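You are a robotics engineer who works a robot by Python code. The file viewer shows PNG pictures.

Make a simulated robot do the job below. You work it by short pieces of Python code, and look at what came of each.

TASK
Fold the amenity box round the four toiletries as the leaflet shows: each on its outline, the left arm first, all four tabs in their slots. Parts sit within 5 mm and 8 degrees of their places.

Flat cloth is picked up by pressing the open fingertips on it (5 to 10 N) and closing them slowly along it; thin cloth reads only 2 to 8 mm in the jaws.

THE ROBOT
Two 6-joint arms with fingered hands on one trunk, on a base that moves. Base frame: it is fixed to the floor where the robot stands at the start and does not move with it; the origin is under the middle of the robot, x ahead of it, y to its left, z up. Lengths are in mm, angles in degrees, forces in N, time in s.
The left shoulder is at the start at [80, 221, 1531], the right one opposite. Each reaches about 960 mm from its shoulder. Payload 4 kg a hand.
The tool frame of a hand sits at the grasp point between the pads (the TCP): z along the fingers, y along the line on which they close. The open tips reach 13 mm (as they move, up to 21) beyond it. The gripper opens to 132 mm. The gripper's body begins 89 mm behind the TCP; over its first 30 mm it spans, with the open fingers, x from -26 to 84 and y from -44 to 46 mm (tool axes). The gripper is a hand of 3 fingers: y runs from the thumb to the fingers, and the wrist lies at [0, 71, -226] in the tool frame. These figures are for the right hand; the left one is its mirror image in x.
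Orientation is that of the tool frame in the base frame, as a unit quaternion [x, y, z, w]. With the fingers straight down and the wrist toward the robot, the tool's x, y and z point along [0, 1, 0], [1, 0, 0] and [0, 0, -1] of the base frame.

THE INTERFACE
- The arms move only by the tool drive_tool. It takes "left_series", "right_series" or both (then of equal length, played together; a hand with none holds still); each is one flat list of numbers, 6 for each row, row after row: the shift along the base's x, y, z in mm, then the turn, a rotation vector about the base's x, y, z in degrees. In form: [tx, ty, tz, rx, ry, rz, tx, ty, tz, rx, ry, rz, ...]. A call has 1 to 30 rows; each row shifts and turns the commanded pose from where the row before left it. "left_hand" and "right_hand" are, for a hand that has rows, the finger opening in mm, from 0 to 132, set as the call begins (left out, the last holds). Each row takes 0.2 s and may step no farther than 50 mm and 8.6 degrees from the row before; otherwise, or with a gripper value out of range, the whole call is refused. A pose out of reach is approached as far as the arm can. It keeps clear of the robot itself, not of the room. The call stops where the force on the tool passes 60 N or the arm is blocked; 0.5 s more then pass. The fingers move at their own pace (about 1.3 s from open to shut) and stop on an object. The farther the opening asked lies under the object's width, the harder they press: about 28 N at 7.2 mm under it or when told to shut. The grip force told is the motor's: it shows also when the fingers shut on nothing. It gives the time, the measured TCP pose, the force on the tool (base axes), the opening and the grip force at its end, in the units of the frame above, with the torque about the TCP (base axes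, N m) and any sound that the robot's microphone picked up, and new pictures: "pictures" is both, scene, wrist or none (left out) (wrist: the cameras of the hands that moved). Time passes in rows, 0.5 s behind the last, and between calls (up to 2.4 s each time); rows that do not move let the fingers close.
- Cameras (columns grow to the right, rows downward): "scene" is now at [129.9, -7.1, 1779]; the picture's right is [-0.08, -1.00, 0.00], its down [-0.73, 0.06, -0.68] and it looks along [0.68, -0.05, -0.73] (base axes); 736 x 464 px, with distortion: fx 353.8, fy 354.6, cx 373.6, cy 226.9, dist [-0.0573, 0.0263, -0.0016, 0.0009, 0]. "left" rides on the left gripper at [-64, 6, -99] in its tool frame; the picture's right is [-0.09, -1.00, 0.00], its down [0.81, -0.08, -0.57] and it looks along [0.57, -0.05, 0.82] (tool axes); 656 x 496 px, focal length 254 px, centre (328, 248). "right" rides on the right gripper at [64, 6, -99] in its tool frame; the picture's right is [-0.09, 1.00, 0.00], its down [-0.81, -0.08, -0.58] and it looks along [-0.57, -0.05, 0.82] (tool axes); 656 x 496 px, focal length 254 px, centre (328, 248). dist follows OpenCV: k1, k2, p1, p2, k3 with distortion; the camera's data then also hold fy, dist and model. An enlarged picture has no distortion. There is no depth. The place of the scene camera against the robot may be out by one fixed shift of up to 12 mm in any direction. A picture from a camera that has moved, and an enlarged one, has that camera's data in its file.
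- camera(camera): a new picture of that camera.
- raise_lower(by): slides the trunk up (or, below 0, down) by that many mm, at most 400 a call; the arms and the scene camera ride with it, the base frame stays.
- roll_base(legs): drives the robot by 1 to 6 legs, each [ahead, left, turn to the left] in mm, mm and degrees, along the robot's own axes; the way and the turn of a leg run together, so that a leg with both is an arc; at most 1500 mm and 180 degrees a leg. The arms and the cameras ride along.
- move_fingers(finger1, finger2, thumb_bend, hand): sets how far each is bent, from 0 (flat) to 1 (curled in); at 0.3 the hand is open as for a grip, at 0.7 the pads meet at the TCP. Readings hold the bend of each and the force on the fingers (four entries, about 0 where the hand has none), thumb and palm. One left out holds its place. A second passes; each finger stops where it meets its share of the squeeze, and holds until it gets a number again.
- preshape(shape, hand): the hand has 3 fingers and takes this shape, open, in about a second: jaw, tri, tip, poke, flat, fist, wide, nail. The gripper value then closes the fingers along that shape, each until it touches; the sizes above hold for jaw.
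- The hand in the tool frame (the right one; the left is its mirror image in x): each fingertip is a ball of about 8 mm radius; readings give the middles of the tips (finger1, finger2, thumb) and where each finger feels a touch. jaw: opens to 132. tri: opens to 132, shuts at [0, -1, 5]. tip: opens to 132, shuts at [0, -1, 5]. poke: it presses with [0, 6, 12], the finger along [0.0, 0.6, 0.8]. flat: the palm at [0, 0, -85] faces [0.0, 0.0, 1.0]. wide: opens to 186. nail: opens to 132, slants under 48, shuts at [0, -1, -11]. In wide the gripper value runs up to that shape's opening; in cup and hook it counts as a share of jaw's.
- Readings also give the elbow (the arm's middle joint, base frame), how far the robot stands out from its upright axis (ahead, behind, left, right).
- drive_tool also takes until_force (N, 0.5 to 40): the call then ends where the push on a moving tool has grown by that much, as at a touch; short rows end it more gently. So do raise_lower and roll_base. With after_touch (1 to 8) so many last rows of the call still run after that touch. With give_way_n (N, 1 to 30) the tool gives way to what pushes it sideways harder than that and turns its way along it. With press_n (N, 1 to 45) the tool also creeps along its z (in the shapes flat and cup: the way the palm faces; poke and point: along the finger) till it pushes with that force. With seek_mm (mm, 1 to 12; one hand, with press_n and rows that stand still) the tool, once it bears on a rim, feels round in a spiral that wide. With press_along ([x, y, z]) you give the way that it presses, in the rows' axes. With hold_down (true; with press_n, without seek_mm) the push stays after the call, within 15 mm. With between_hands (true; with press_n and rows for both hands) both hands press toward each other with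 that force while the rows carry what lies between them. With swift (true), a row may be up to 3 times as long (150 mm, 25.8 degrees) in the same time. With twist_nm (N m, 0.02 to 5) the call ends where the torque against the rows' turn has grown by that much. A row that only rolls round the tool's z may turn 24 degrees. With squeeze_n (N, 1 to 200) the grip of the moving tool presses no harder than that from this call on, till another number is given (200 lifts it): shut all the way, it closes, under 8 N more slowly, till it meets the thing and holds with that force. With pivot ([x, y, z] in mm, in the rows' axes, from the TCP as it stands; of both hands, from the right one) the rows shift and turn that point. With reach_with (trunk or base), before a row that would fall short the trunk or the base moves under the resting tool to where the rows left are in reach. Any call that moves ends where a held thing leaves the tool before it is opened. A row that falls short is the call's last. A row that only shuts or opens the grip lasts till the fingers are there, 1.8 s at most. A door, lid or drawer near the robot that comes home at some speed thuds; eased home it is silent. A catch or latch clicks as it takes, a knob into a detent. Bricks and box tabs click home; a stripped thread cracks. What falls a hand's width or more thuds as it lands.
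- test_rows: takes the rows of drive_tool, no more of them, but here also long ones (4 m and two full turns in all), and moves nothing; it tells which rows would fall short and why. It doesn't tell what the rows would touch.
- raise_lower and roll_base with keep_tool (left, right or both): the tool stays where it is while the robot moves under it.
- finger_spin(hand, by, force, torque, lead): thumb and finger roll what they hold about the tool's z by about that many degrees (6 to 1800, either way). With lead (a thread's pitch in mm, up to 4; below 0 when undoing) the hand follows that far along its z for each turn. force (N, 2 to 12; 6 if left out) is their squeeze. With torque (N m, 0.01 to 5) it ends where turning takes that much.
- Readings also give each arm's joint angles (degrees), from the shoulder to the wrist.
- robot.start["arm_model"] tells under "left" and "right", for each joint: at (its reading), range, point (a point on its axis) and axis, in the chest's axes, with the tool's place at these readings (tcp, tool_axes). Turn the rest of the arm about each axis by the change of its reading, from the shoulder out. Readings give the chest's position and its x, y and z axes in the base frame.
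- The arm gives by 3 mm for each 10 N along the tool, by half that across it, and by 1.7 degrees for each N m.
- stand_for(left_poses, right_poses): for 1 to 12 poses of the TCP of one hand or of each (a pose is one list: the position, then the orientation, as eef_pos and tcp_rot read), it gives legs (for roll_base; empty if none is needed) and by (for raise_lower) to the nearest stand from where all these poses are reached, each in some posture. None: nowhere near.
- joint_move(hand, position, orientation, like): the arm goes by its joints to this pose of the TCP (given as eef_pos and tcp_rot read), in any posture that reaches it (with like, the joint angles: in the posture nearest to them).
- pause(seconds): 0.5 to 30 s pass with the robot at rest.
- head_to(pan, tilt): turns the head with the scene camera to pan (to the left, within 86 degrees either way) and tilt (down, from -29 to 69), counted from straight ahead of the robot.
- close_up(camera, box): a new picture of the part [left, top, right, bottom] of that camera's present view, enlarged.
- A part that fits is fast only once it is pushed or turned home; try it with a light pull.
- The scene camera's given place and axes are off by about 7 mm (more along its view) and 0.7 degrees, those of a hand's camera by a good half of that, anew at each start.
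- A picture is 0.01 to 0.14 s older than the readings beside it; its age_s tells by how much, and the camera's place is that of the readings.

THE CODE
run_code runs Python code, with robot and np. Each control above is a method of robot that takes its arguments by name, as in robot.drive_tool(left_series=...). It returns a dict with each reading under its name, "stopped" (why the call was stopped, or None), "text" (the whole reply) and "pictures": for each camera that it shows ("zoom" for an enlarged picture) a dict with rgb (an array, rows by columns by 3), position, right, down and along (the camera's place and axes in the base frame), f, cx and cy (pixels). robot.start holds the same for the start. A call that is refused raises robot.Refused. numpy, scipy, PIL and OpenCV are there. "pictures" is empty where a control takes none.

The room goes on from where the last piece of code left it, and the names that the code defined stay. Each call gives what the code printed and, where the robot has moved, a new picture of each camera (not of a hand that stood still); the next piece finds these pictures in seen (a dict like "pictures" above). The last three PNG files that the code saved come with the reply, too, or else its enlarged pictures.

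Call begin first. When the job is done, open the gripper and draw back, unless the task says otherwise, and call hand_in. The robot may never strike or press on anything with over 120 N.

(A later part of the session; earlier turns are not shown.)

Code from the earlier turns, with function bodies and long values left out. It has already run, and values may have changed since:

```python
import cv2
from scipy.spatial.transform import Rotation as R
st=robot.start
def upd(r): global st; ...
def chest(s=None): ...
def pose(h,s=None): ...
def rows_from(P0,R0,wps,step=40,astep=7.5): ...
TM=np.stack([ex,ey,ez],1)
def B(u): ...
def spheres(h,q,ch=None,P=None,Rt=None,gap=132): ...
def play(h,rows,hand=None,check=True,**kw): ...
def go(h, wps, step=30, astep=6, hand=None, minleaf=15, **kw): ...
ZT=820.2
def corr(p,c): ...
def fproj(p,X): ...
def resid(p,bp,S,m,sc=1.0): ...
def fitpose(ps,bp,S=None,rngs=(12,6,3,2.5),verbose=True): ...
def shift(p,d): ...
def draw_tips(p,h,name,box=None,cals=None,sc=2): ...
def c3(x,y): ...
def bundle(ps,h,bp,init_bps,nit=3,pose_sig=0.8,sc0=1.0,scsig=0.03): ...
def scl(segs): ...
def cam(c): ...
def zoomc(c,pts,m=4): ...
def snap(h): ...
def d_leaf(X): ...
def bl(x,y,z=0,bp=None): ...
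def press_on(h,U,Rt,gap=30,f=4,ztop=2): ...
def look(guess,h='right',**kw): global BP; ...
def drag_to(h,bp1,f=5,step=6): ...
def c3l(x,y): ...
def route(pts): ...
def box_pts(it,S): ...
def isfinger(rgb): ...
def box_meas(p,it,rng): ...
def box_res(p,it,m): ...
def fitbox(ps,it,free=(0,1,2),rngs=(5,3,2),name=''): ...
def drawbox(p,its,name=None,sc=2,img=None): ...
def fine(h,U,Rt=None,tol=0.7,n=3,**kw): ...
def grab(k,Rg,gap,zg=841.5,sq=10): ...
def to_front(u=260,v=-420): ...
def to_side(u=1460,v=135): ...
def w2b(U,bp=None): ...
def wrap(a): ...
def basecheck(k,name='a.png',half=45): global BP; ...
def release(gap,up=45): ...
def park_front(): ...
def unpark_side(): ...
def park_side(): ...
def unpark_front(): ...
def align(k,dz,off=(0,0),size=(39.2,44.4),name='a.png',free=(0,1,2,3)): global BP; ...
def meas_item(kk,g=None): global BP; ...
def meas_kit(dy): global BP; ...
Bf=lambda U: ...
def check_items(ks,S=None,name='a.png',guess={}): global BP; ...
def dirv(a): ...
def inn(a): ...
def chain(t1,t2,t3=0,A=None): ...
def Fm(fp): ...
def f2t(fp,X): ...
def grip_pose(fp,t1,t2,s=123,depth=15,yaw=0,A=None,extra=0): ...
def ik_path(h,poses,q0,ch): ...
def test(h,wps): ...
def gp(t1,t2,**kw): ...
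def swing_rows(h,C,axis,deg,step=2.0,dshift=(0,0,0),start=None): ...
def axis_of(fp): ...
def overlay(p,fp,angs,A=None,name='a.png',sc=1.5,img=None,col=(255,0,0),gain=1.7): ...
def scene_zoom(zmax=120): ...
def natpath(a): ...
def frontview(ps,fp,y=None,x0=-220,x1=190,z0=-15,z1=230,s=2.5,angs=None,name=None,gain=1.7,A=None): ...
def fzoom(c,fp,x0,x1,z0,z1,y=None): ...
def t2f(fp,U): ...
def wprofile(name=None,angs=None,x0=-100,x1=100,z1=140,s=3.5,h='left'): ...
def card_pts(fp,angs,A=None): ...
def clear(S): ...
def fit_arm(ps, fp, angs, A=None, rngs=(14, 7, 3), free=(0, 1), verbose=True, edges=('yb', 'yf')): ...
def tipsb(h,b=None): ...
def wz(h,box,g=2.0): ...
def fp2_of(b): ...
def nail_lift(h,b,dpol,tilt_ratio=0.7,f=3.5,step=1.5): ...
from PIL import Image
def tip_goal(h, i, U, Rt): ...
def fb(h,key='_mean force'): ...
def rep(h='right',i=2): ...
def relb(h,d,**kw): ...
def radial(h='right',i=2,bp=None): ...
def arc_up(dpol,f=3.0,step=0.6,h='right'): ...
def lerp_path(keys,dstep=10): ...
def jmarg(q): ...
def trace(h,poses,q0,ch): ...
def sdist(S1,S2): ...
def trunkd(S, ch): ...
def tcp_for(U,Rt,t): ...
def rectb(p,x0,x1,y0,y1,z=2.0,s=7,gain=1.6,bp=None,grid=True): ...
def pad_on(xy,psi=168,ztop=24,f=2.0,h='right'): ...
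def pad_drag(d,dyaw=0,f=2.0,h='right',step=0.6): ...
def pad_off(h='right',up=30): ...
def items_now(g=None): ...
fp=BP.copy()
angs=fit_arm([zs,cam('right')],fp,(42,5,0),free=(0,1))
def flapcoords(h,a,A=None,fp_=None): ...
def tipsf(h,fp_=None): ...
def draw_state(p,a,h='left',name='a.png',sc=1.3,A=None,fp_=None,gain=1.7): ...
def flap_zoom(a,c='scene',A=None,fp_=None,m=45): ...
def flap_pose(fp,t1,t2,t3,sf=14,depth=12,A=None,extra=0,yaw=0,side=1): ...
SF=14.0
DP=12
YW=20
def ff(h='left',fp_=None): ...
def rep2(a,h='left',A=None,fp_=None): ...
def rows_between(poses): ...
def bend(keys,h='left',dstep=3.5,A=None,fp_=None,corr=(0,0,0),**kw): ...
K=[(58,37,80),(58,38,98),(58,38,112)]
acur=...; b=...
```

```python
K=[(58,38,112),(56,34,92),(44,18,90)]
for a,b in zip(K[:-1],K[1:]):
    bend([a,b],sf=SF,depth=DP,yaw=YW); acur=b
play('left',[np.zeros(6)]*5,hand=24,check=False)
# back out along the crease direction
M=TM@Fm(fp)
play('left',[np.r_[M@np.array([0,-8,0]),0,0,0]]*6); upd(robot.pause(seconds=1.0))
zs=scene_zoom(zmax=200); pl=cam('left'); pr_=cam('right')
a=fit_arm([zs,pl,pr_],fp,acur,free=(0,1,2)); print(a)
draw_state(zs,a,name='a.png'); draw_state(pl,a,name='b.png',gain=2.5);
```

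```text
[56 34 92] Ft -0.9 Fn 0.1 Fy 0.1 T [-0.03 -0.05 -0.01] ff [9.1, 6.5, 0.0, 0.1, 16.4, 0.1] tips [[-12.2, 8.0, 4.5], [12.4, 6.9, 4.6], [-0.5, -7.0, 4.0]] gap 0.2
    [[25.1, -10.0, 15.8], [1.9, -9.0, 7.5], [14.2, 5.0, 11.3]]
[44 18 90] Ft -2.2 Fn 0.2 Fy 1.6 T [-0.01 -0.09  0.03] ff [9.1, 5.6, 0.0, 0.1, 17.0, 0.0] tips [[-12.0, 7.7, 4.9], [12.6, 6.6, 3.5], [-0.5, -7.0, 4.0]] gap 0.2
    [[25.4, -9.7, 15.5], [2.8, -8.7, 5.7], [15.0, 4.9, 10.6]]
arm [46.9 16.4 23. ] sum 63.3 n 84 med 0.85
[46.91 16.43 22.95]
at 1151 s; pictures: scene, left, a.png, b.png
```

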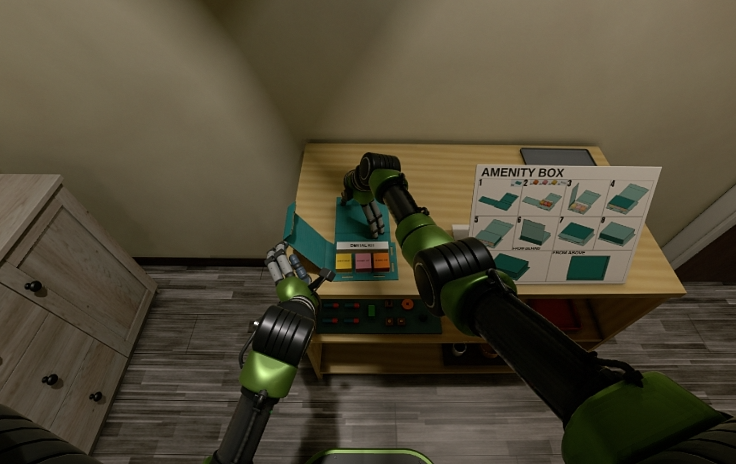

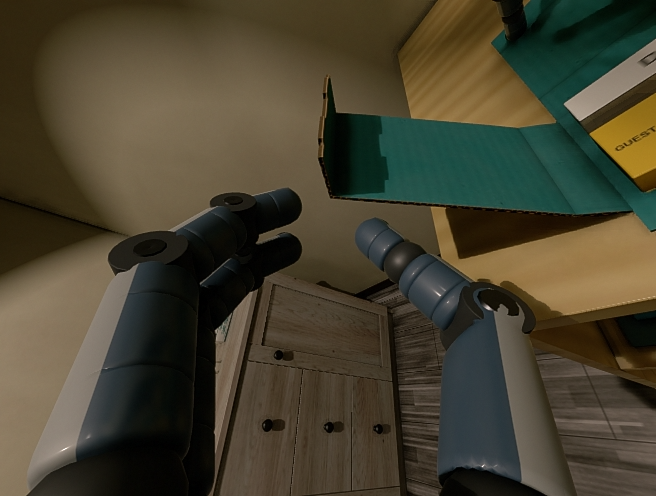

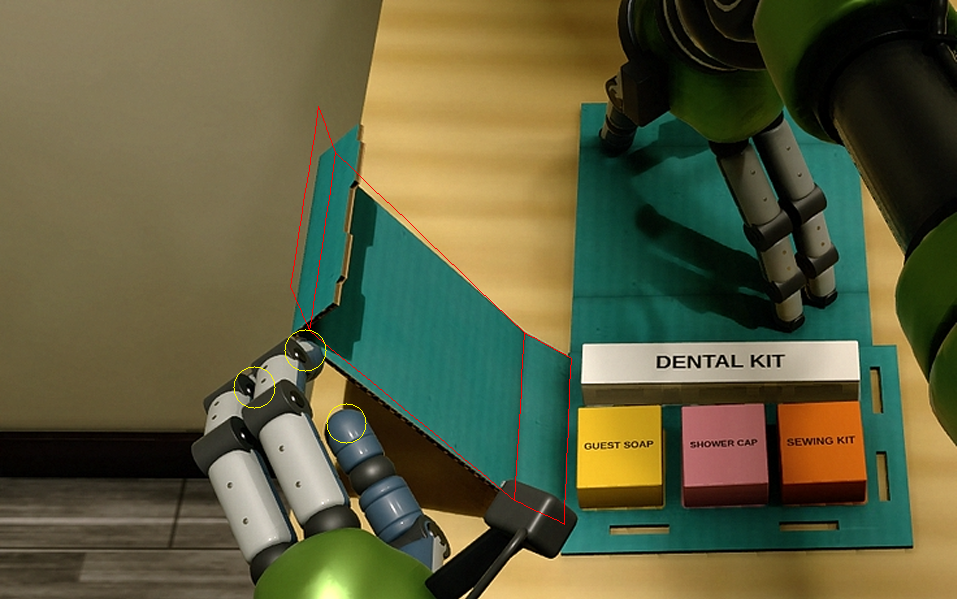

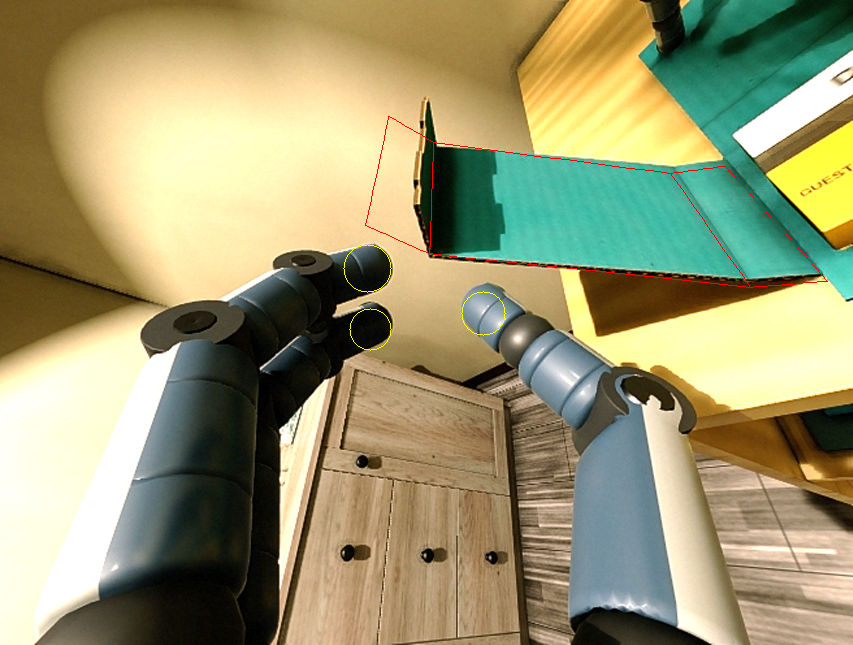

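```python
def rectf(p,y,x0,x1,z0,z1,s=3,fp_=None,gain=1.8,a=None,A=None):
    fp_=fp if fp_ is None else fp_
    xs=x0+(np.arange(int((x1-x0)*s))+0.5)/s; zs_=z1-(np.arange(int((z1-z0)*s))+0.5)/s
    X,Z=np.meshgrid(xs,zs_)
    L=np.stack([X,np.full_like(X,y),Z],-1).reshape(-1,3)
    U=L@Fm(fp_).T+np.array([fp_[0],fp_[1],ZT])
    P=U@TM.T+B(np.zeros(3))
    uv=fproj(p,P).astype(np.float32); uv[((P-p['position'])@p['along'])<5]=-10
    uv=uv.reshape(X.shape+(2,))
    im=cv2.remap(p['rgb'],uv[...,0],uv[...,1],cv2.INTER_CUBIC)
    im=np.clip(im*gain,0,255).astype(np.uint8)
    for x in range(int(np.ceil(x0/10))*10,int(x1)+1,10):
        cv2.line(im,(int((x-x0)*s),im.shape[0]-6),(int((x-x0)*s),im.shape[0]),(255,255,0),1)
        if x%20==0: cv2.putText(im,str(x),(int((x-x0)*s)-10,im.shape[0]-10),0,0.35,(255,255,0),1)
    for z in range(int(np.ceil(z0/10))*10,int(z1)+1,10):
        cv2.line(im,(0,int((z1-z)*s)),(6,int((z1-z)*s)),(255,255,0),1)
        if z%20==0: cv2.putText(im,str(z),(8,int((z1-z)*s)+4),0,0.35,(255,255,0),1)
    if a is not None:
        c=np.array(chain(*a,A)); cv2.polylines(im,[np.round(np.stack([(c[:,0]-x0)*s-0.5,(z1-c[:,2])*s-0.5],1)).astype(np.int32)],False,(255,0,0),1)
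    return im
def backproj(p,uv,y,fp_=None):
    fp_=fp if fp_ is None else fp_
    from scipy.optimize import least_squares
    r=least_squares(lambda x:fproj(p,B(f2t(fp_,np.array([x[0],y,x[1]])))[None])[0]-np.array(uv),[50,50]); return r.x
for nm,uv,y in [('c3 back',(320,156),-3.7),('end back',(359,126),-3.7),('end front',(332,305),-99.9),('c2 back',(525,333),-3.7)]:
    print(nm,backproj(zs,(np.array(uv)+0.5)/1.3-0.5,y))
g=(44,17,85)
a1=rectf(zs,-3.7,-130,30,-10,210,s=3,a=g); a2=rectf(pl,-99.9,-130,30,-10,210,s=3,a=g); a3=rectf(pl,-3.7,-130,30,-10,210,s=3,a=g)
Image.fromarray(np.hstack([a1,a2,a3])).save('/tmp/a.png')
```

```text
c3 back [-96.95 159.26]
end back [-76.76 178.15]
end front [-77.66 177.97]
c2 back [-20.8   24.02]
at 1151 s; pictures: a.png
```

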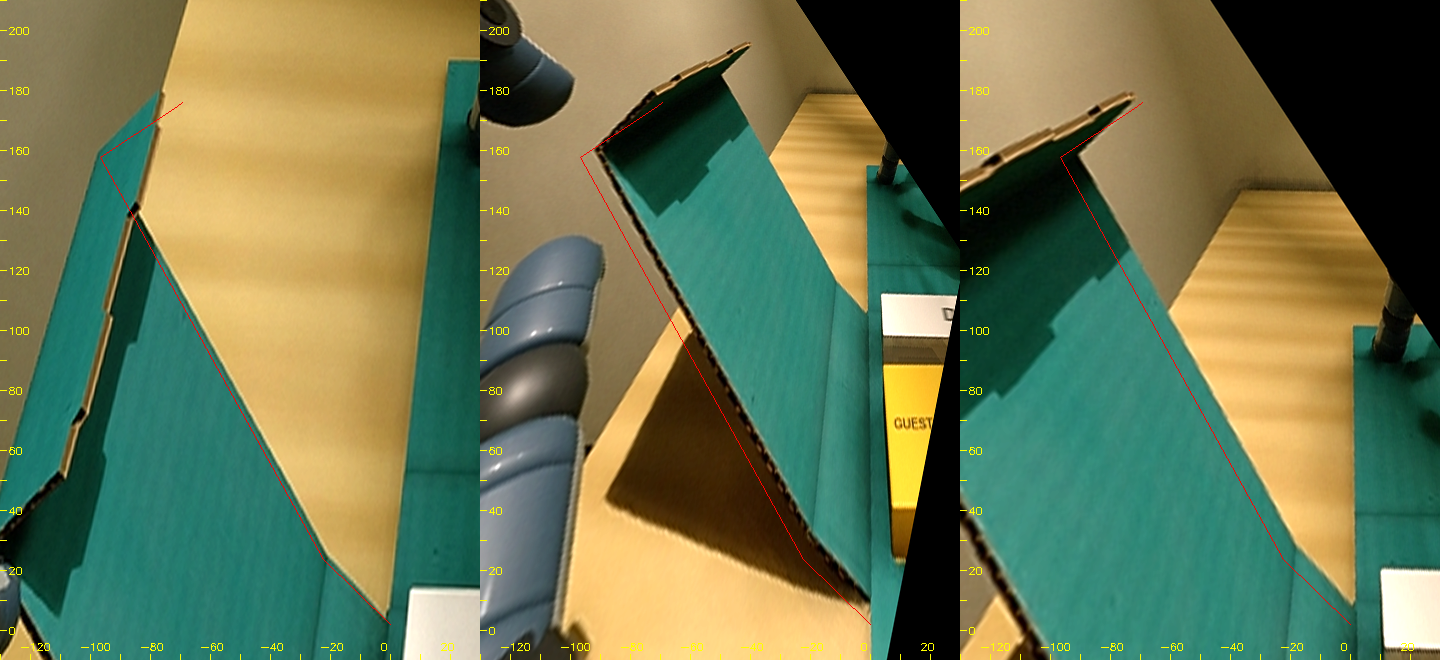

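```python
arest=(45.3,16,76); CARD=card_pts(fp,arest)
SF=15.0; DP=11.5; YW=25
KEYB=[arest,(57,35,100),(57,38,121),(57,40,95),(52,70,85),(52,95,82)]
ks=lerp_path(KEYB,14)
wps=[flap_pose(fp,*k,sf=SF,depth=DP,yaw=YW) for k in ks]
pre=flap_pose(fp,*arest,sf=SF,depth=-30,yaw=YW)
qs,ok=trace('left',[pre]+wps,st['left_joint angles'],chest())
SR=spheres('right',np.array(st['right_joint angles']))
for k,q in zip(ks,qs[1:]):
    S=spheres('left',q,gap=10); print(np.round(k),np.round(q),round(jmarg(q)),np.round(sdist(S,SR)),round(trunkd(S,chest())),clear(S)['table'])
print(ok,test('left',[pre]+wps))
```

```text
[45. 16. 76.] [-14. -10.   0. 128.  -1. -72.  59.] 19 [102.   4.   1.] 233 141
[48. 21. 82.] [-23.  -8.   0. 125. -17. -77.  61.] 22 [69.  4.  1.] 233 139
[51. 26. 88.] [-30.  -5.   0. 120. -30. -81.  60.] 27 [43.  2.  1.] 229 133
[54. 30. 94.] [-36.  -2.   0. 114. -42. -86.  58.] 29 [11.  2.  1.] 223 126
[ 57.  35. 100.] [-40.   1.   0. 106. -53. -89.  55.] 26 [-2.  2.  1.] 217 118
[ 57.  36. 110.] [-42.   1.   0. 101. -62. -90.  51.] 25 [11.  2.  1.] 215 111
[ 57.  38. 121.] [-42.   1.   0.  96. -71. -90.  47.] 25 [33.  2.  1.] 215 88
[ 57.  39. 108.] [-42.   2.   0. 100. -62. -90.  52.] 25 [8. 2. 1.] 214 110
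[57. 40. 95.] [-42.   2.   0. 105. -54. -90.  56.] 25 [-10.   2.   1.] 215 117
[56. 48. 92.] [-44.   4.   0. 101. -57. -91.  56.] 24 [-11.   2.   1.] 212 111
[54. 55. 90.] [-45.   5.   0.  96. -60. -92.  57.] 23 [-6.  2.  1.] 209 104
[53. 62. 88.] [-47.   7.   0.  92. -62. -92.  57.] 23 [5. 2. 1.] 207 95
[52. 70. 85.] [-48.   9.   0.  87. -65. -93.  58.] 22 [20.  2.  1.] 204 81
[52. 82. 84.] [-50.  13.   0.  74. -72. -95.  59.] 20 [67.  2.  1.] 199 40
[52. 95. 82.] [-51.  18.   0.  58. -78. -96.  62.] 19 [101.   5.   1.] 198 -5
True (21, 'every row is in reach')
at 1151 s; pictures: scene
```

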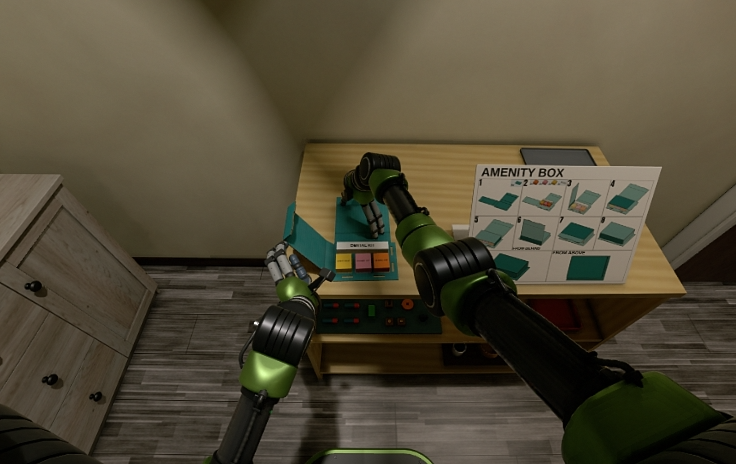

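```python
g=flap_pose(fp,*arest,sf=SF,depth=DP,yaw=YW)
go('left',[pre],step=10,astep=4,hand=22,minleaf=-1000)
fine('left',*pre,tol=1.0,n=1)
play('left',[r/5 for r in rows_between([pre,g])]*5); upd(robot.pause(seconds=0.7))
print(flapcoords('left',arest), st['left_finger forces'])
play('left',[np.zeros(6)]*4,hand=8,check=False); upd(robot.pause(seconds=0.7))
print(flapcoords('left',arest), st['left_finger forces'])
draw_state(flap_zoom(arest),arest,name='a.png')
Image.fromarray(wz('left',(260,140,420,300),2.5)).save('b.png')
```

```text
[[ 24.51 -21.48  16.69]
 [  2.48 -21.1    6.91]
 [ 14.49  19.12  10.68]] [0.1, 0.1, 0.0, 0.0, 0.0, 0.0]
[[ 24.88 -14.01  16.93]
 [  2.57 -13.82   6.8 ]
 [ 14.1   11.69  11.16]] [0.0, 0.0, 0.0, 0.0, 0.0, 0.0]
at 1157 s; pictures: scene, left, a.png, b.png
```

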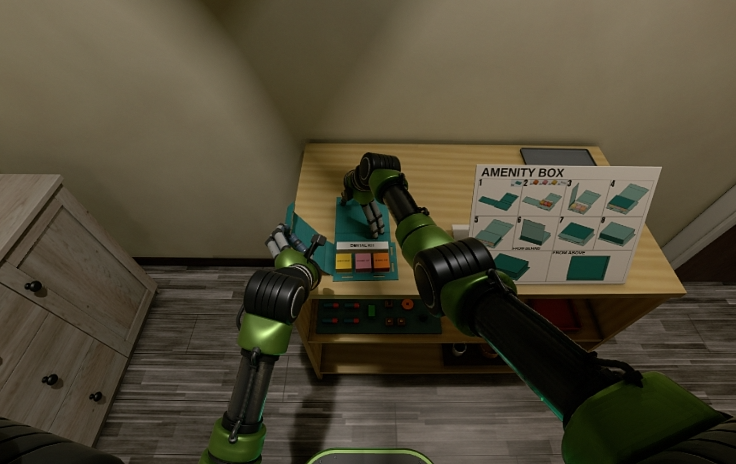

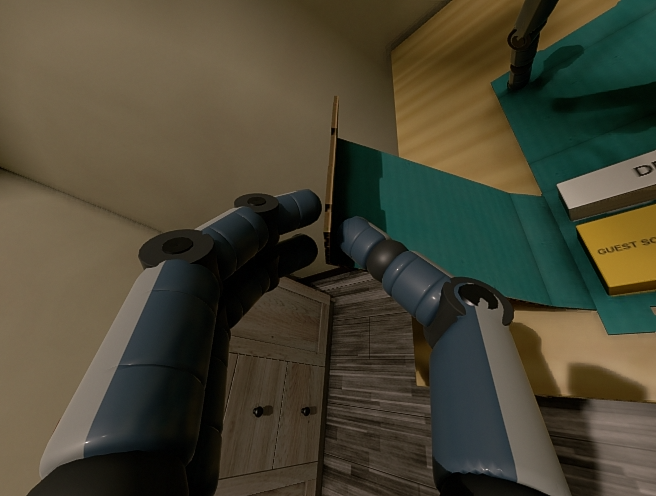

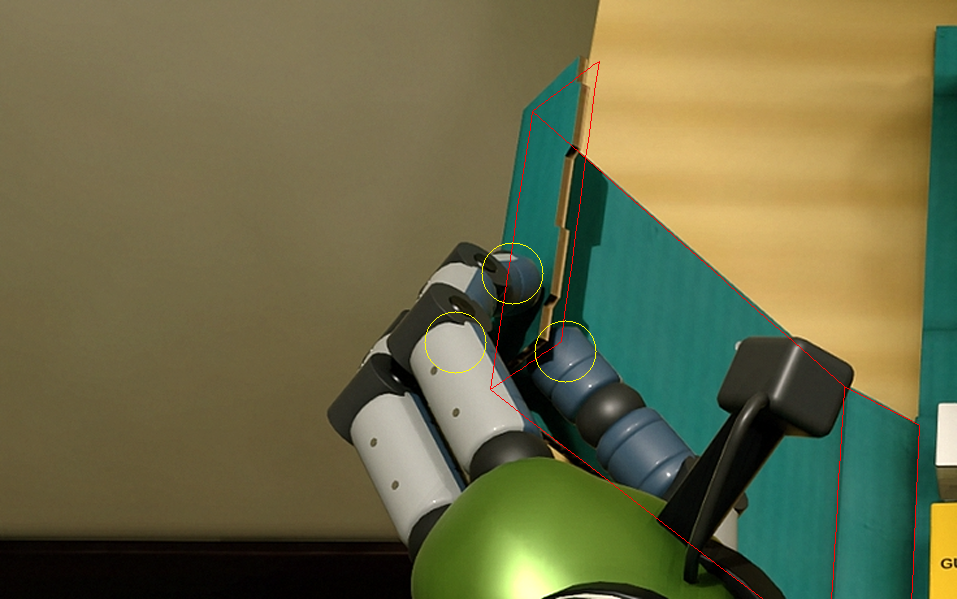

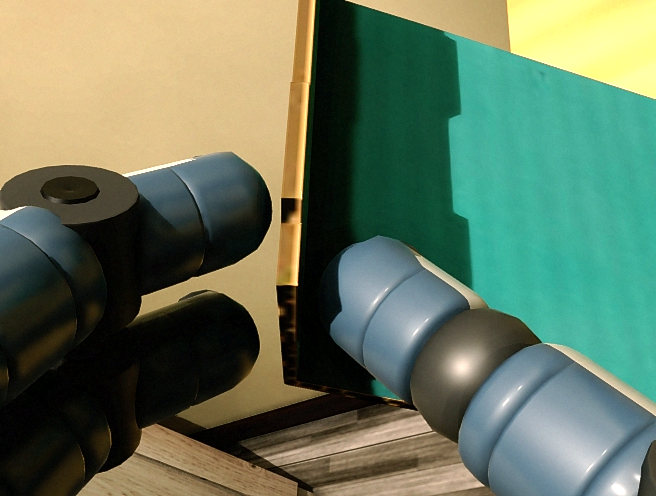

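```python
play('left',[np.zeros(6)]*6,hand=0,check=False,squeeze_n=16); upd(robot.pause(seconds=0.7)); rep2(arest)
K=[arest,(55,32,98),(55,34,112),(55,34,122)]
for a,b in zip(K[:-1],K[1:]):
    bend([a,b],sf=SF,depth=DP,yaw=YW); acur=b; print('   touch',st.get('left_touch'))
    if abs(ff()[0]).max()>6: break
draw_state(flap_zoom(acur),acur,name='a.png')
Image.fromarray(wz('left',(260,140,460,320),3)).save('b.png')
```

```text
[45. 16. 76.] Ft -0.2 Fn 0.6 Fy 1.5 T [ 0.03 -0.01  0.02] ff [7.9, 5.8, 0.0, 0.1, 14.7, 0.1] tips [[-12.2, 7.2, 5.5], [12.6, 6.8, 4.6], [-0.3, -8.1, 2.9]] gap 1.6
[55 32 98] Ft 1.8 Fn 0.2 Fy -1.0 T [ 0.01 -0.01  0.02] ff [9.1, 6.8, 0.0, 0.1, 14.0, 0.0] tips [[-12.2, 7.2, 5.5], [11.7, 7.2, 3.9], [-0.3, -8.1, 2.9]] gap 1.5
    [[26.6, -7.8, 17.6], [5.5, -7.8, 6.2], [16.8, 7.5, 10.3]]
   touch [[-12.4, 2.0, 5.1], [10.8, 1.2, 4.3], [-0.1, -1.1, 3.3]]
[ 55  34 112] Ft 1.9 Fn -0.1 Fy -1.1 T [ 0.04 -0.    0.01] ff [9.0, 6.7, 0.1, 0.0, 13.7, 0.0] tips [[-12.2, 7.2, 5.5], [11.7, 7.2, 3.9], [-0.3, -8.1, 2.9]] gap 1.5
    [[26.4, -7.2, 16.7], [5.4, -7.3, 5.3], [16.7, 8.1, 9.4]]
   touch [[-12.1, 1.4, 5.2], [10.8, 0.6, 4.1], [0.0, -0.5, 2.1]]
[ 55  34 122] Ft 2.2 Fn 0.5 Fy 0.6 T [ 0.02 -0.08 -0.04] ff [9.2, 5.8, 0.0, 0.0, 18.0, 0.0] tips [[-11.7, 7.7, 4.3], [11.7, 7.2, 3.9], [-0.4, -8.2, 2.9]] gap 1.5
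    [[26.3, -7.7, 16.7], [5.2, -7.0, 6.6], [16.7, 8.3, 10.8]]
   touch [[-11.1, 2.9, 4.8], [11.2, 0.9, 3.6], [1.0, -4.4, 3.7]]
at 1168 s; pictures: scene, left, a.png, b.png
```

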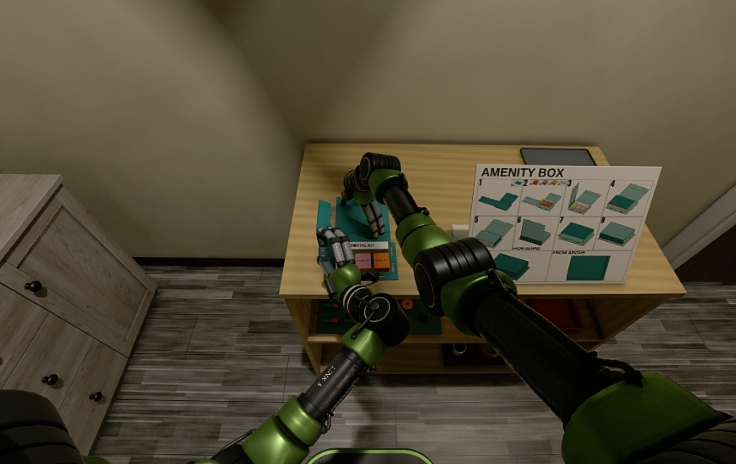

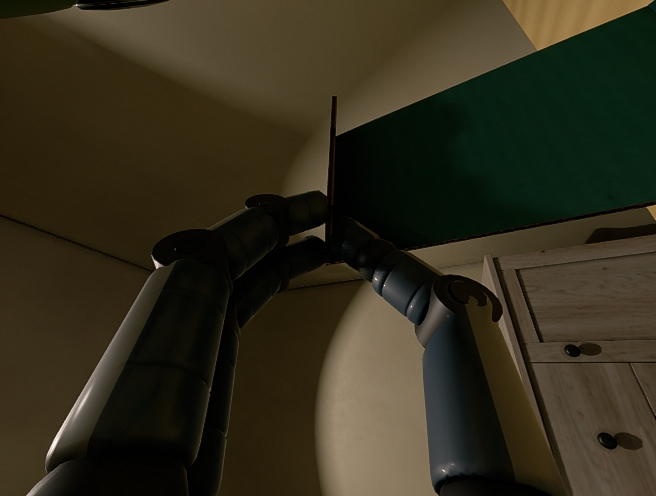

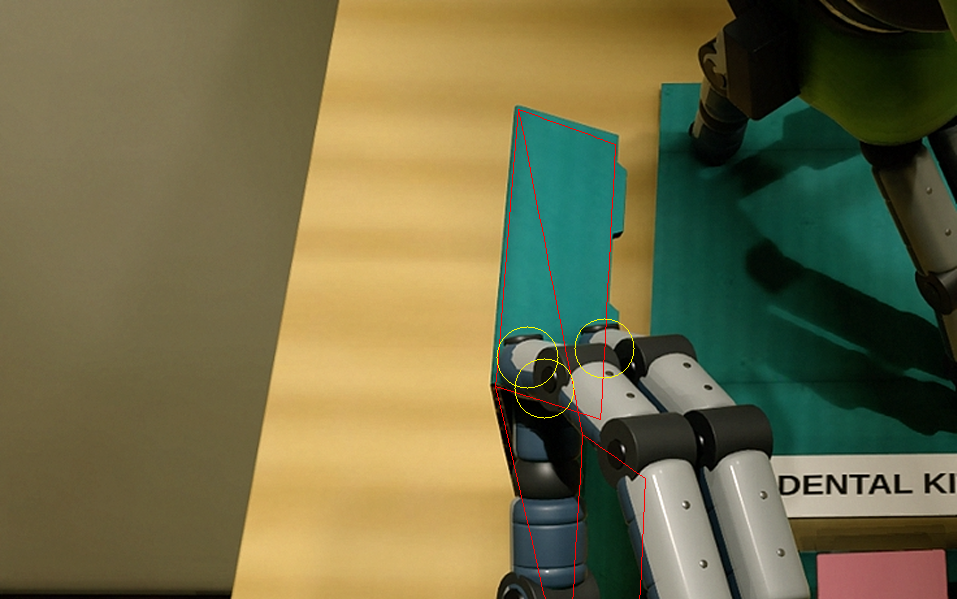

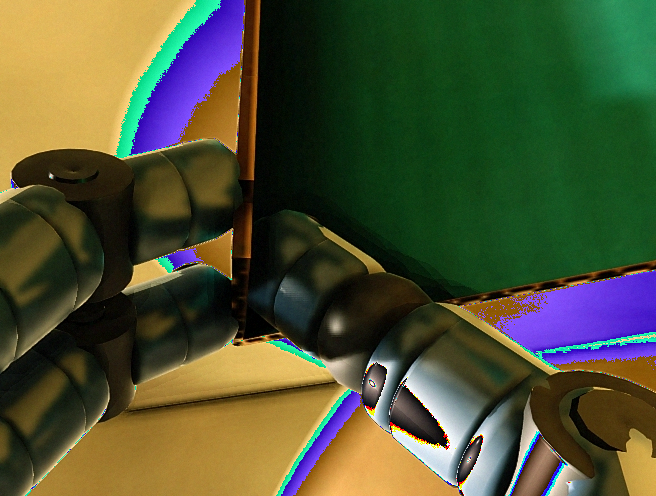

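```python
K=[(55,34,122),(53,30,92),(45,17,82)]
for a,b in zip(K[:-1],K[1:]):
    bend([a,b],sf=SF,depth=DP,yaw=YW); acur=b
play('left',[np.zeros(6)]*5,hand=24,check=False)
play('left',[np.r_[M@np.array([0,-8,0]),0,0,0]]*6)
pre=flap_pose(fp,*acur,sf=14,depth=-45,yaw=0)
go('left',[pre],step=10,astep=4,minleaf=-1000); upd(robot.pause(seconds=1.0))
zs=scene_zoom(zmax=200); pl=cam('left')
g=(45.3,16,82)
a1=rectf(zs,-3.7,-130,30,-10,210,s=3,a=g); a2=rectf(pl,-99.9,-130,30,-10,210,s=3,a=g); a3=rectf(pl,-3.7,-130,30,-10,210,s=3,a=g)
Image.fromarray(np.hstack([a1,a2,a3])).save('a.png')
```

```text
[53 30 92] Ft 2.1 Fn -0.0 Fy -1.5 T [0.01 0.01 0.  ] ff [7.7, 7.4, 0.0, 0.0, 13.1, 0.1] tips [[-12.6, 7.3, 5.5], [11.7, 7.2, 3.9], [-0.4, -8.2, 2.9]] gap 1.5
    [[25.6, -6.4, 18.5], [4.2, -6.4, 6.9], [15.5, 9.1, 11.0]]
[45 17 82] Ft 0.4 Fn -0.2 Fy 1.0 T [0.01 0.06 0.  ] ff [7.2, 7.0, 0.0, 0.0, 13.5, 0.1] tips [[-12.6, 7.3, 5.5], [11.9, 7.0, 4.9], [-0.4, -8.2, 2.9]] gap 1.3
    [[25.0, -8.4, 19.1], [3.0, -8.2, 8.2], [15.0, 7.0, 11.5]]
at 1183 s; pictures: scene, left, a.png
```

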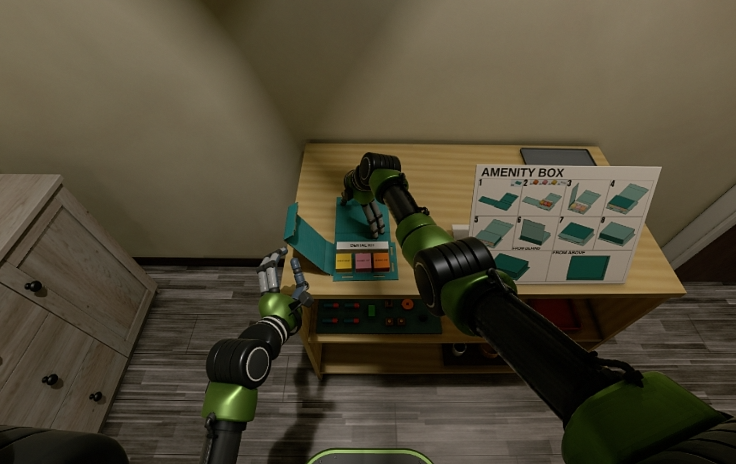

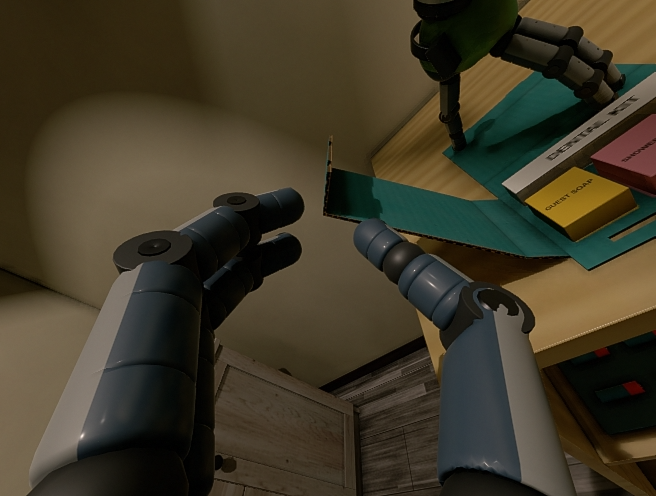

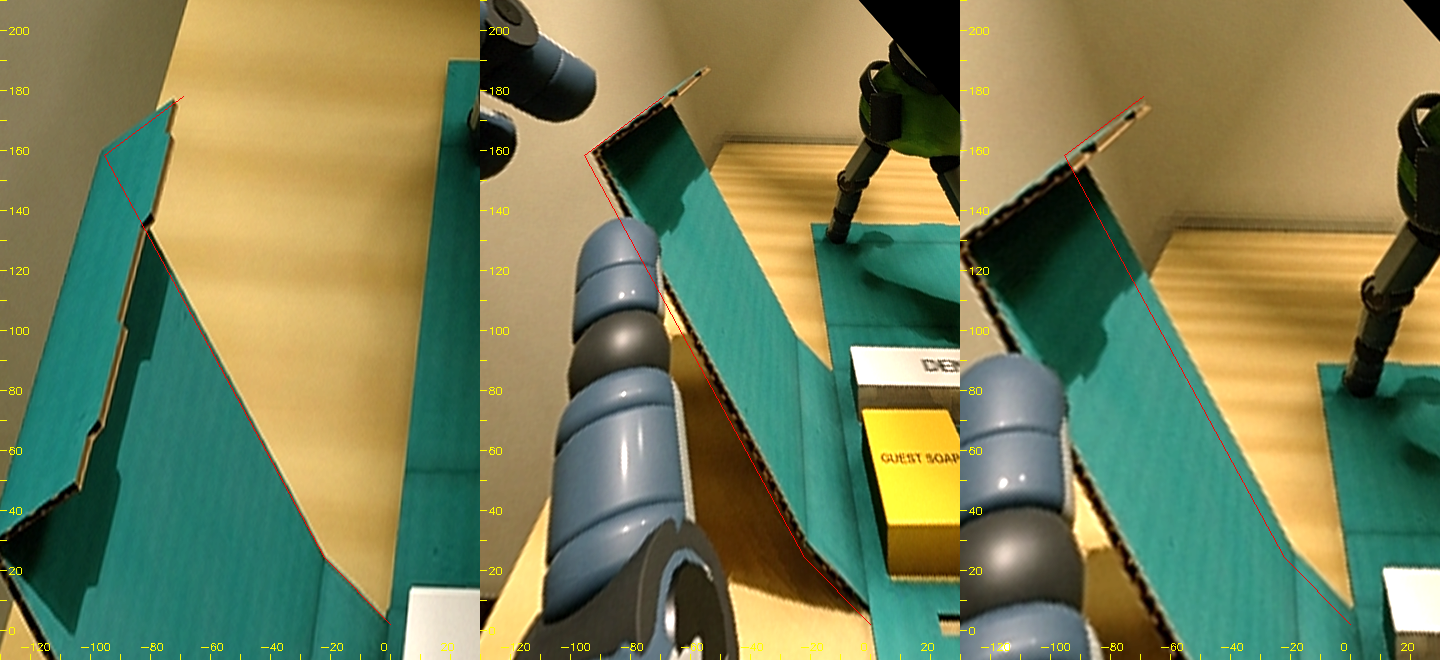

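```python
arest=(45.6,16,84); CARD=card_pts(fp,arest)
SF=13.0; DP=13; YW=0
KEYC=[arest,(57,34,88),(57,65,88),(57,91,86)]
ks=lerp_path(KEYC,14)
wps=[flap_pose(fp,*k,sf=SF,depth=DP,yaw=YW) for k in ks]
qs,ok=trace('left',wps,st['left_joint angles'],chest())
for k,q in zip(ks,qs):
    S=spheres('left',q,gap=10); print(np.round(k),np.round(q),round(jmarg(q)),np.round(sdist(S,SR)),round(trunkd(S,chest())),clear(S)['table'])
print(ok,test('left',wps))
pre=flap_pose(fp,*arest,sf=SF,depth=-25,yaw=0)
go('left',[pre],step=10,astep=4,hand=20,minleaf=-1000); fine('left',*pre,tol=1.0,n=1)
play('left',[r/5 for r in rows_between([pre,wps[0]])]*5); upd(robot.pause(seconds=0.7))
print(flapcoords('left',arest), st['left_finger forces'])
play('left',[np.zeros(6)]*4,hand=8,check=False); upd(robot.pause(seconds=0.7))
draw_state(flap_zoom(arest),arest,name='a.png')
Image.fromarray(wz('left',(260,140,420,300),2.5)).save('b.png')
```

```text
[46. 16. 84.] [ -3. -18.   0. 124.  22. -52.  17.] 23 [134.   4.   1.] 225 117
[49. 22. 85.] [-11. -17.   0. 126.   5. -56.  24.] 21 [103.   4.   1.] 231 124
[53. 28. 87.] [-19. -14.   0. 125. -11. -61.  28.] 22 [78.  4.  1.] 234 127
[57. 34. 88.] [-27. -11.   0. 123. -23. -68.  30.] 24 [62.  4.  1.] 231 127
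[57. 44. 88.] [-33.  -8.   0. 119. -34. -73.  30.] 28 [54.  2.  1.] 226 122
[57. 55. 88.] [-38.  -5.   0. 114. -43. -78.  29.] 33 [28.  2.  1.] 220 113
[57. 65. 88.] [-43.  -2.   0. 107. -51. -81.  28.] 34 [15.  2.  0.] 214 101
[57. 78. 87.] [-46.   2.   0.  98. -60. -85.  26.] 30 [23.  2.  0.] 208 71
[57. 91. 86.] [-49.   5.   0.  87. -68. -87.  26.] 28 [53.  2.  0.] 202 37
True (9, 'every row is in reach')
[[ 25.97 -19.26  13.08]
 [  0.97 -19.45  12.85]
 [ 13.42  17.89  12.74]] [0.0, 0.1, 0.0, 0.0, 0.0, 0.0]
at 1189 s; pictures: scene, left, a.png, b.png
```

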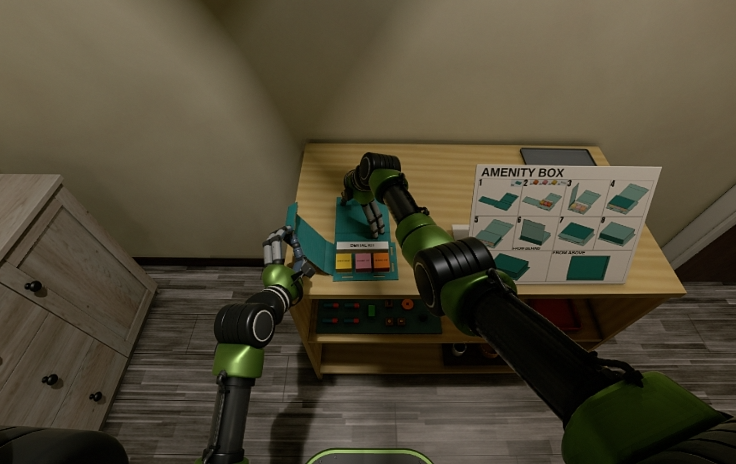

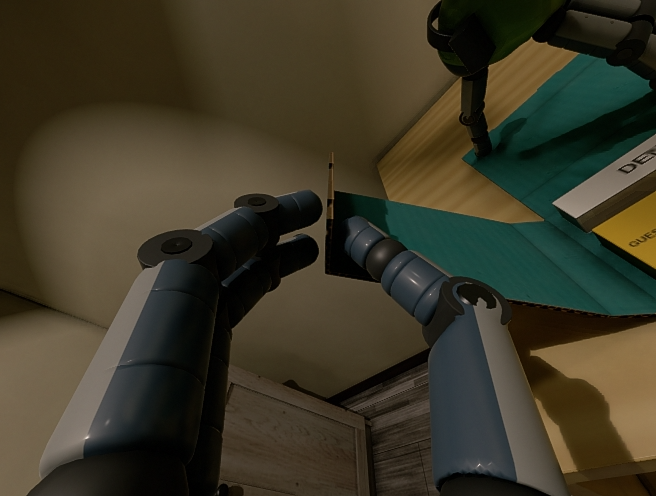

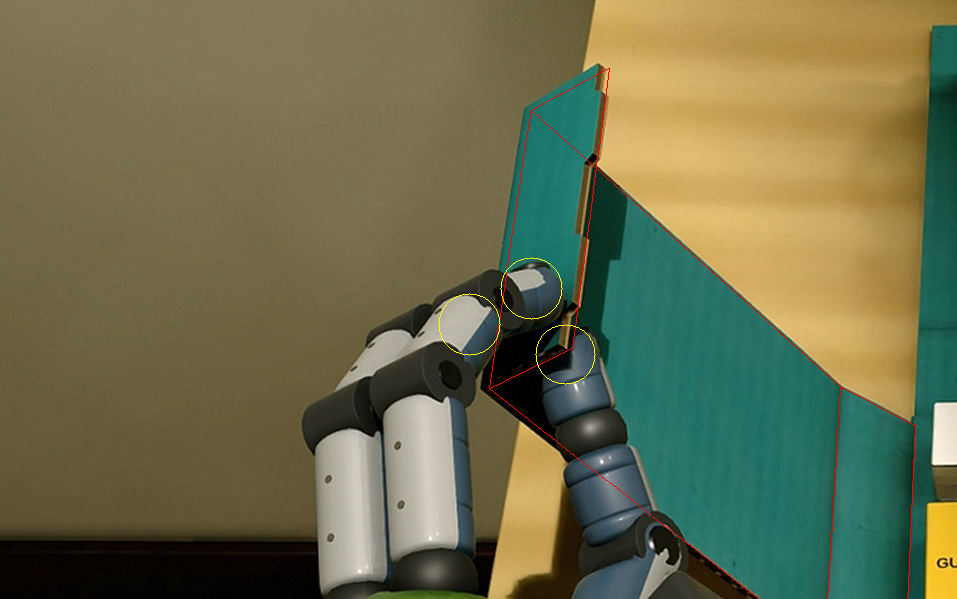

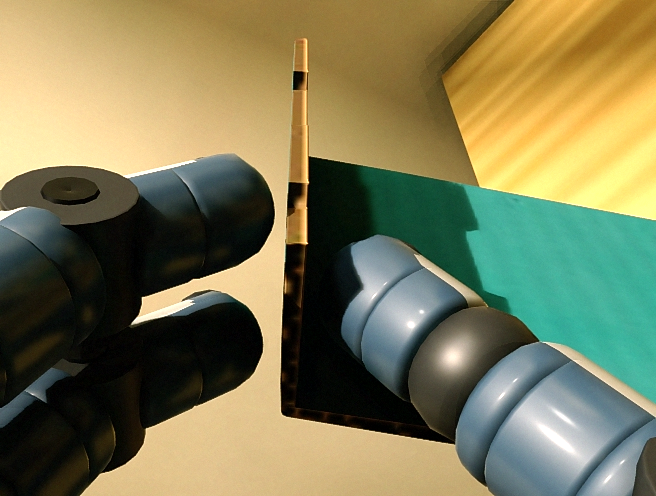

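```python
play('left',[np.zeros(6)]*6,hand=0,check=False,squeeze_n=14); upd(robot.pause(seconds=0.7)); rep2(arest)
K=[arest,(57,34,88),(57,55,88),(57,75,87),(57,91,86)]
for a,b in zip(K[:-1],K[1:]):
    bend([a,b],sf=SF,depth=DP,yaw=YW); acur=b
    if abs(ff()[0]).max()>6: break
zs=scene_zoom(zmax=150); pl=cam('left'); pr_=cam('right')
draw_state(zs,acur,name='a.png')
a1=rectf(zs,-3.7,-50,170,-10,140,s=3,a=acur); a2=rectf(pl,-99.9,-50,170,-10,140,s=3,a=acur,gain=2.5)
Image.fromarray(np.hstack([a1,a2])).save('b.png')
```

```text
[46. 16. 84.] Ft -0.1 Fn 0.7 Fy 1.5 T [ 0.    0.   -0.02] ff [5.7, 5.6, 0.0, 0.1, 12.3, 0.1] tips [[-11.5, 7.6, 4.7], [12.0, 7.0, 5.5], [0.1, -8.2, 2.9]] gap 1.0
[57 34 88] Ft 0.3 Fn -0.2 Fy -0.2 T [ 0.04  0.02 -0.02] ff [5.9, 6.4, 0.0, 0.0, 12.0, 0.0] tips [[-11.5, 7.6, 4.7], [12.0, 7.0, 5.5], [-0.1, -7.3, 4.2]] gap 0.2
    [[25.2, -8.3, 13.2], [1.7, -7.8, 14.1], [13.8, 6.5, 12.7]]
[57 55 88] Ft 3.0 Fn -0.4 Fy -2.2 T [ 0.03  0.04 -0.01] ff [6.1, 8.4, 0.1, 0.0, 11.6, 0.1] tips [[-12.5, 7.8, 4.2], [12.7, 7.9, 4.5], [-0.1, -7.3, 4.2]] gap 0.2
    [[25.6, -8.5, 12.9], [0.4, -8.9, 13.3], [13.1, 6.4, 13.0]]
[57 75 87] Ft 2.0 Fn -0.3 Fy -1.4 T [ 0.02  0.01 -0.06] ff [6.0, 7.4, 0.0, 0.0, 11.8, 0.1] tips [[-12.5, 7.8, 4.2], [11.4, 7.3, 5.0], [-0.6, -7.1, 3.1]] gap 1.3
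    [[27.5, -9.8, 13.7], [3.6, -9.4, 14.5], [15.5, 5.0, 12.6]]
[57 91 86] Ft 0.5 Fn -0.3 Fy -1.3 T [ 0.    0.   -0.03] ff [6.1, 7.2, 0.1, 0.0, 12.0, 0.0] tips [[-11.6, 6.9, 3.8], [11.4, 7.3, 5.0], [-0.6, -7.1, 3.1]] gap 1.4
    [[26.2, -9.6, 11.3], [3.2, -10.1, 12.6], [15.2, 4.3, 10.7]]
at 1202 s; pictures: scene, left, a.png, b.png
```

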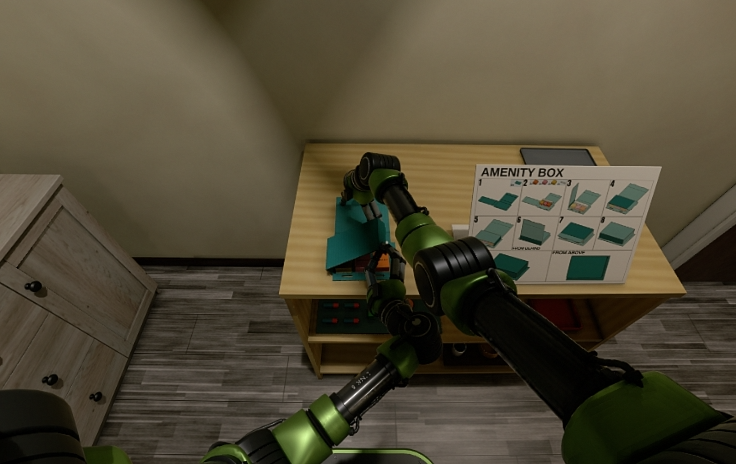

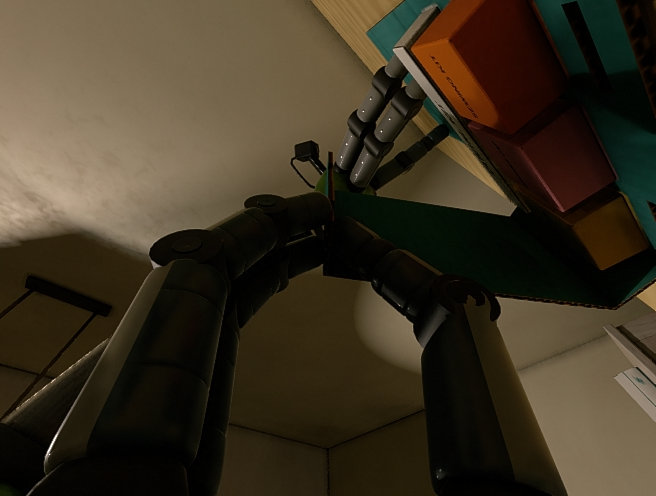

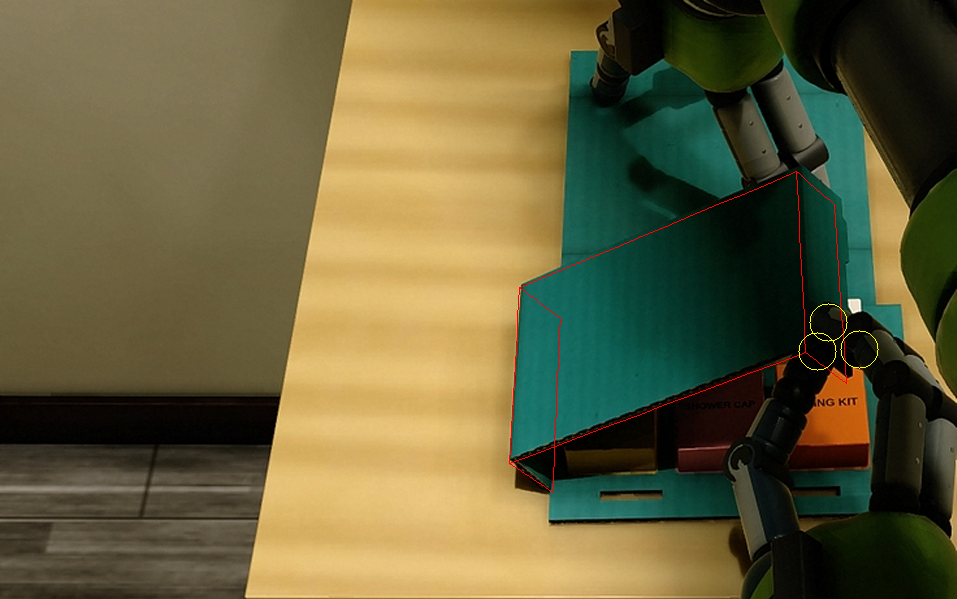

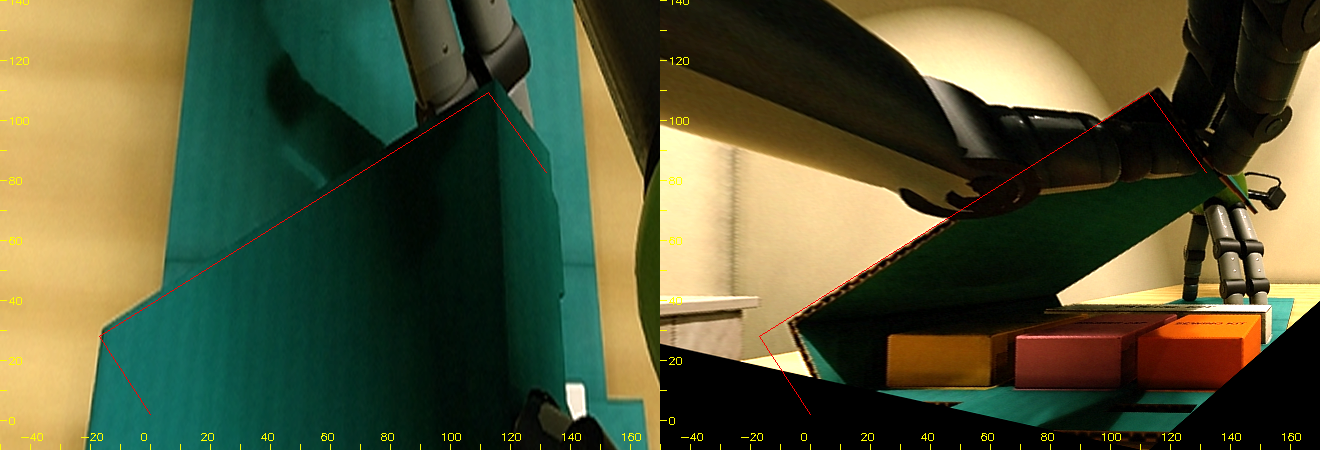

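```python
K=[acur,(47,62,85)]
bend(K,sf=SF,depth=DP,yaw=YW); acur=K[-1]
play('left',[np.zeros(6)]*5,hand=22,check=False)
play('left',[np.r_[M@np.array([0,-8,0]),0,0,0]]*8); upd(robot.pause(seconds=1.0))
zs=scene_zoom(zmax=200); pl=cam('left')
g=(46,60,84)
a1=rectf(zs,-3.7,-50,110,-10,210,s=3,a=g); a2=rectf(pl,-99.9,-50,110,-10,210,s=3,a=g); a3=rectf(zs,-99.9,-50,110,-10,210,s=3,a=g)
Image.fromarray(np.hstack([a1,a2,a3])).save('a.png')
```

```text
[47 62 85] Ft 1.2 Fn 0.0 Fy -0.6 T [ 0.03  0.02 -0.02] ff [5.6, 7.1, 0.0, 0.0, 11.6, 0.1] tips [[-11.6, 6.9, 3.8], [11.4, 7.3, 5.0], [-0.5, -8.6, 3.4]] gap 0.0
    [[26.3, -7.1, 11.5], [3.4, -7.6, 12.9], [15.2, 8.4, 11.2]]
at 1211 s; pictures: scene, left, a.png
```

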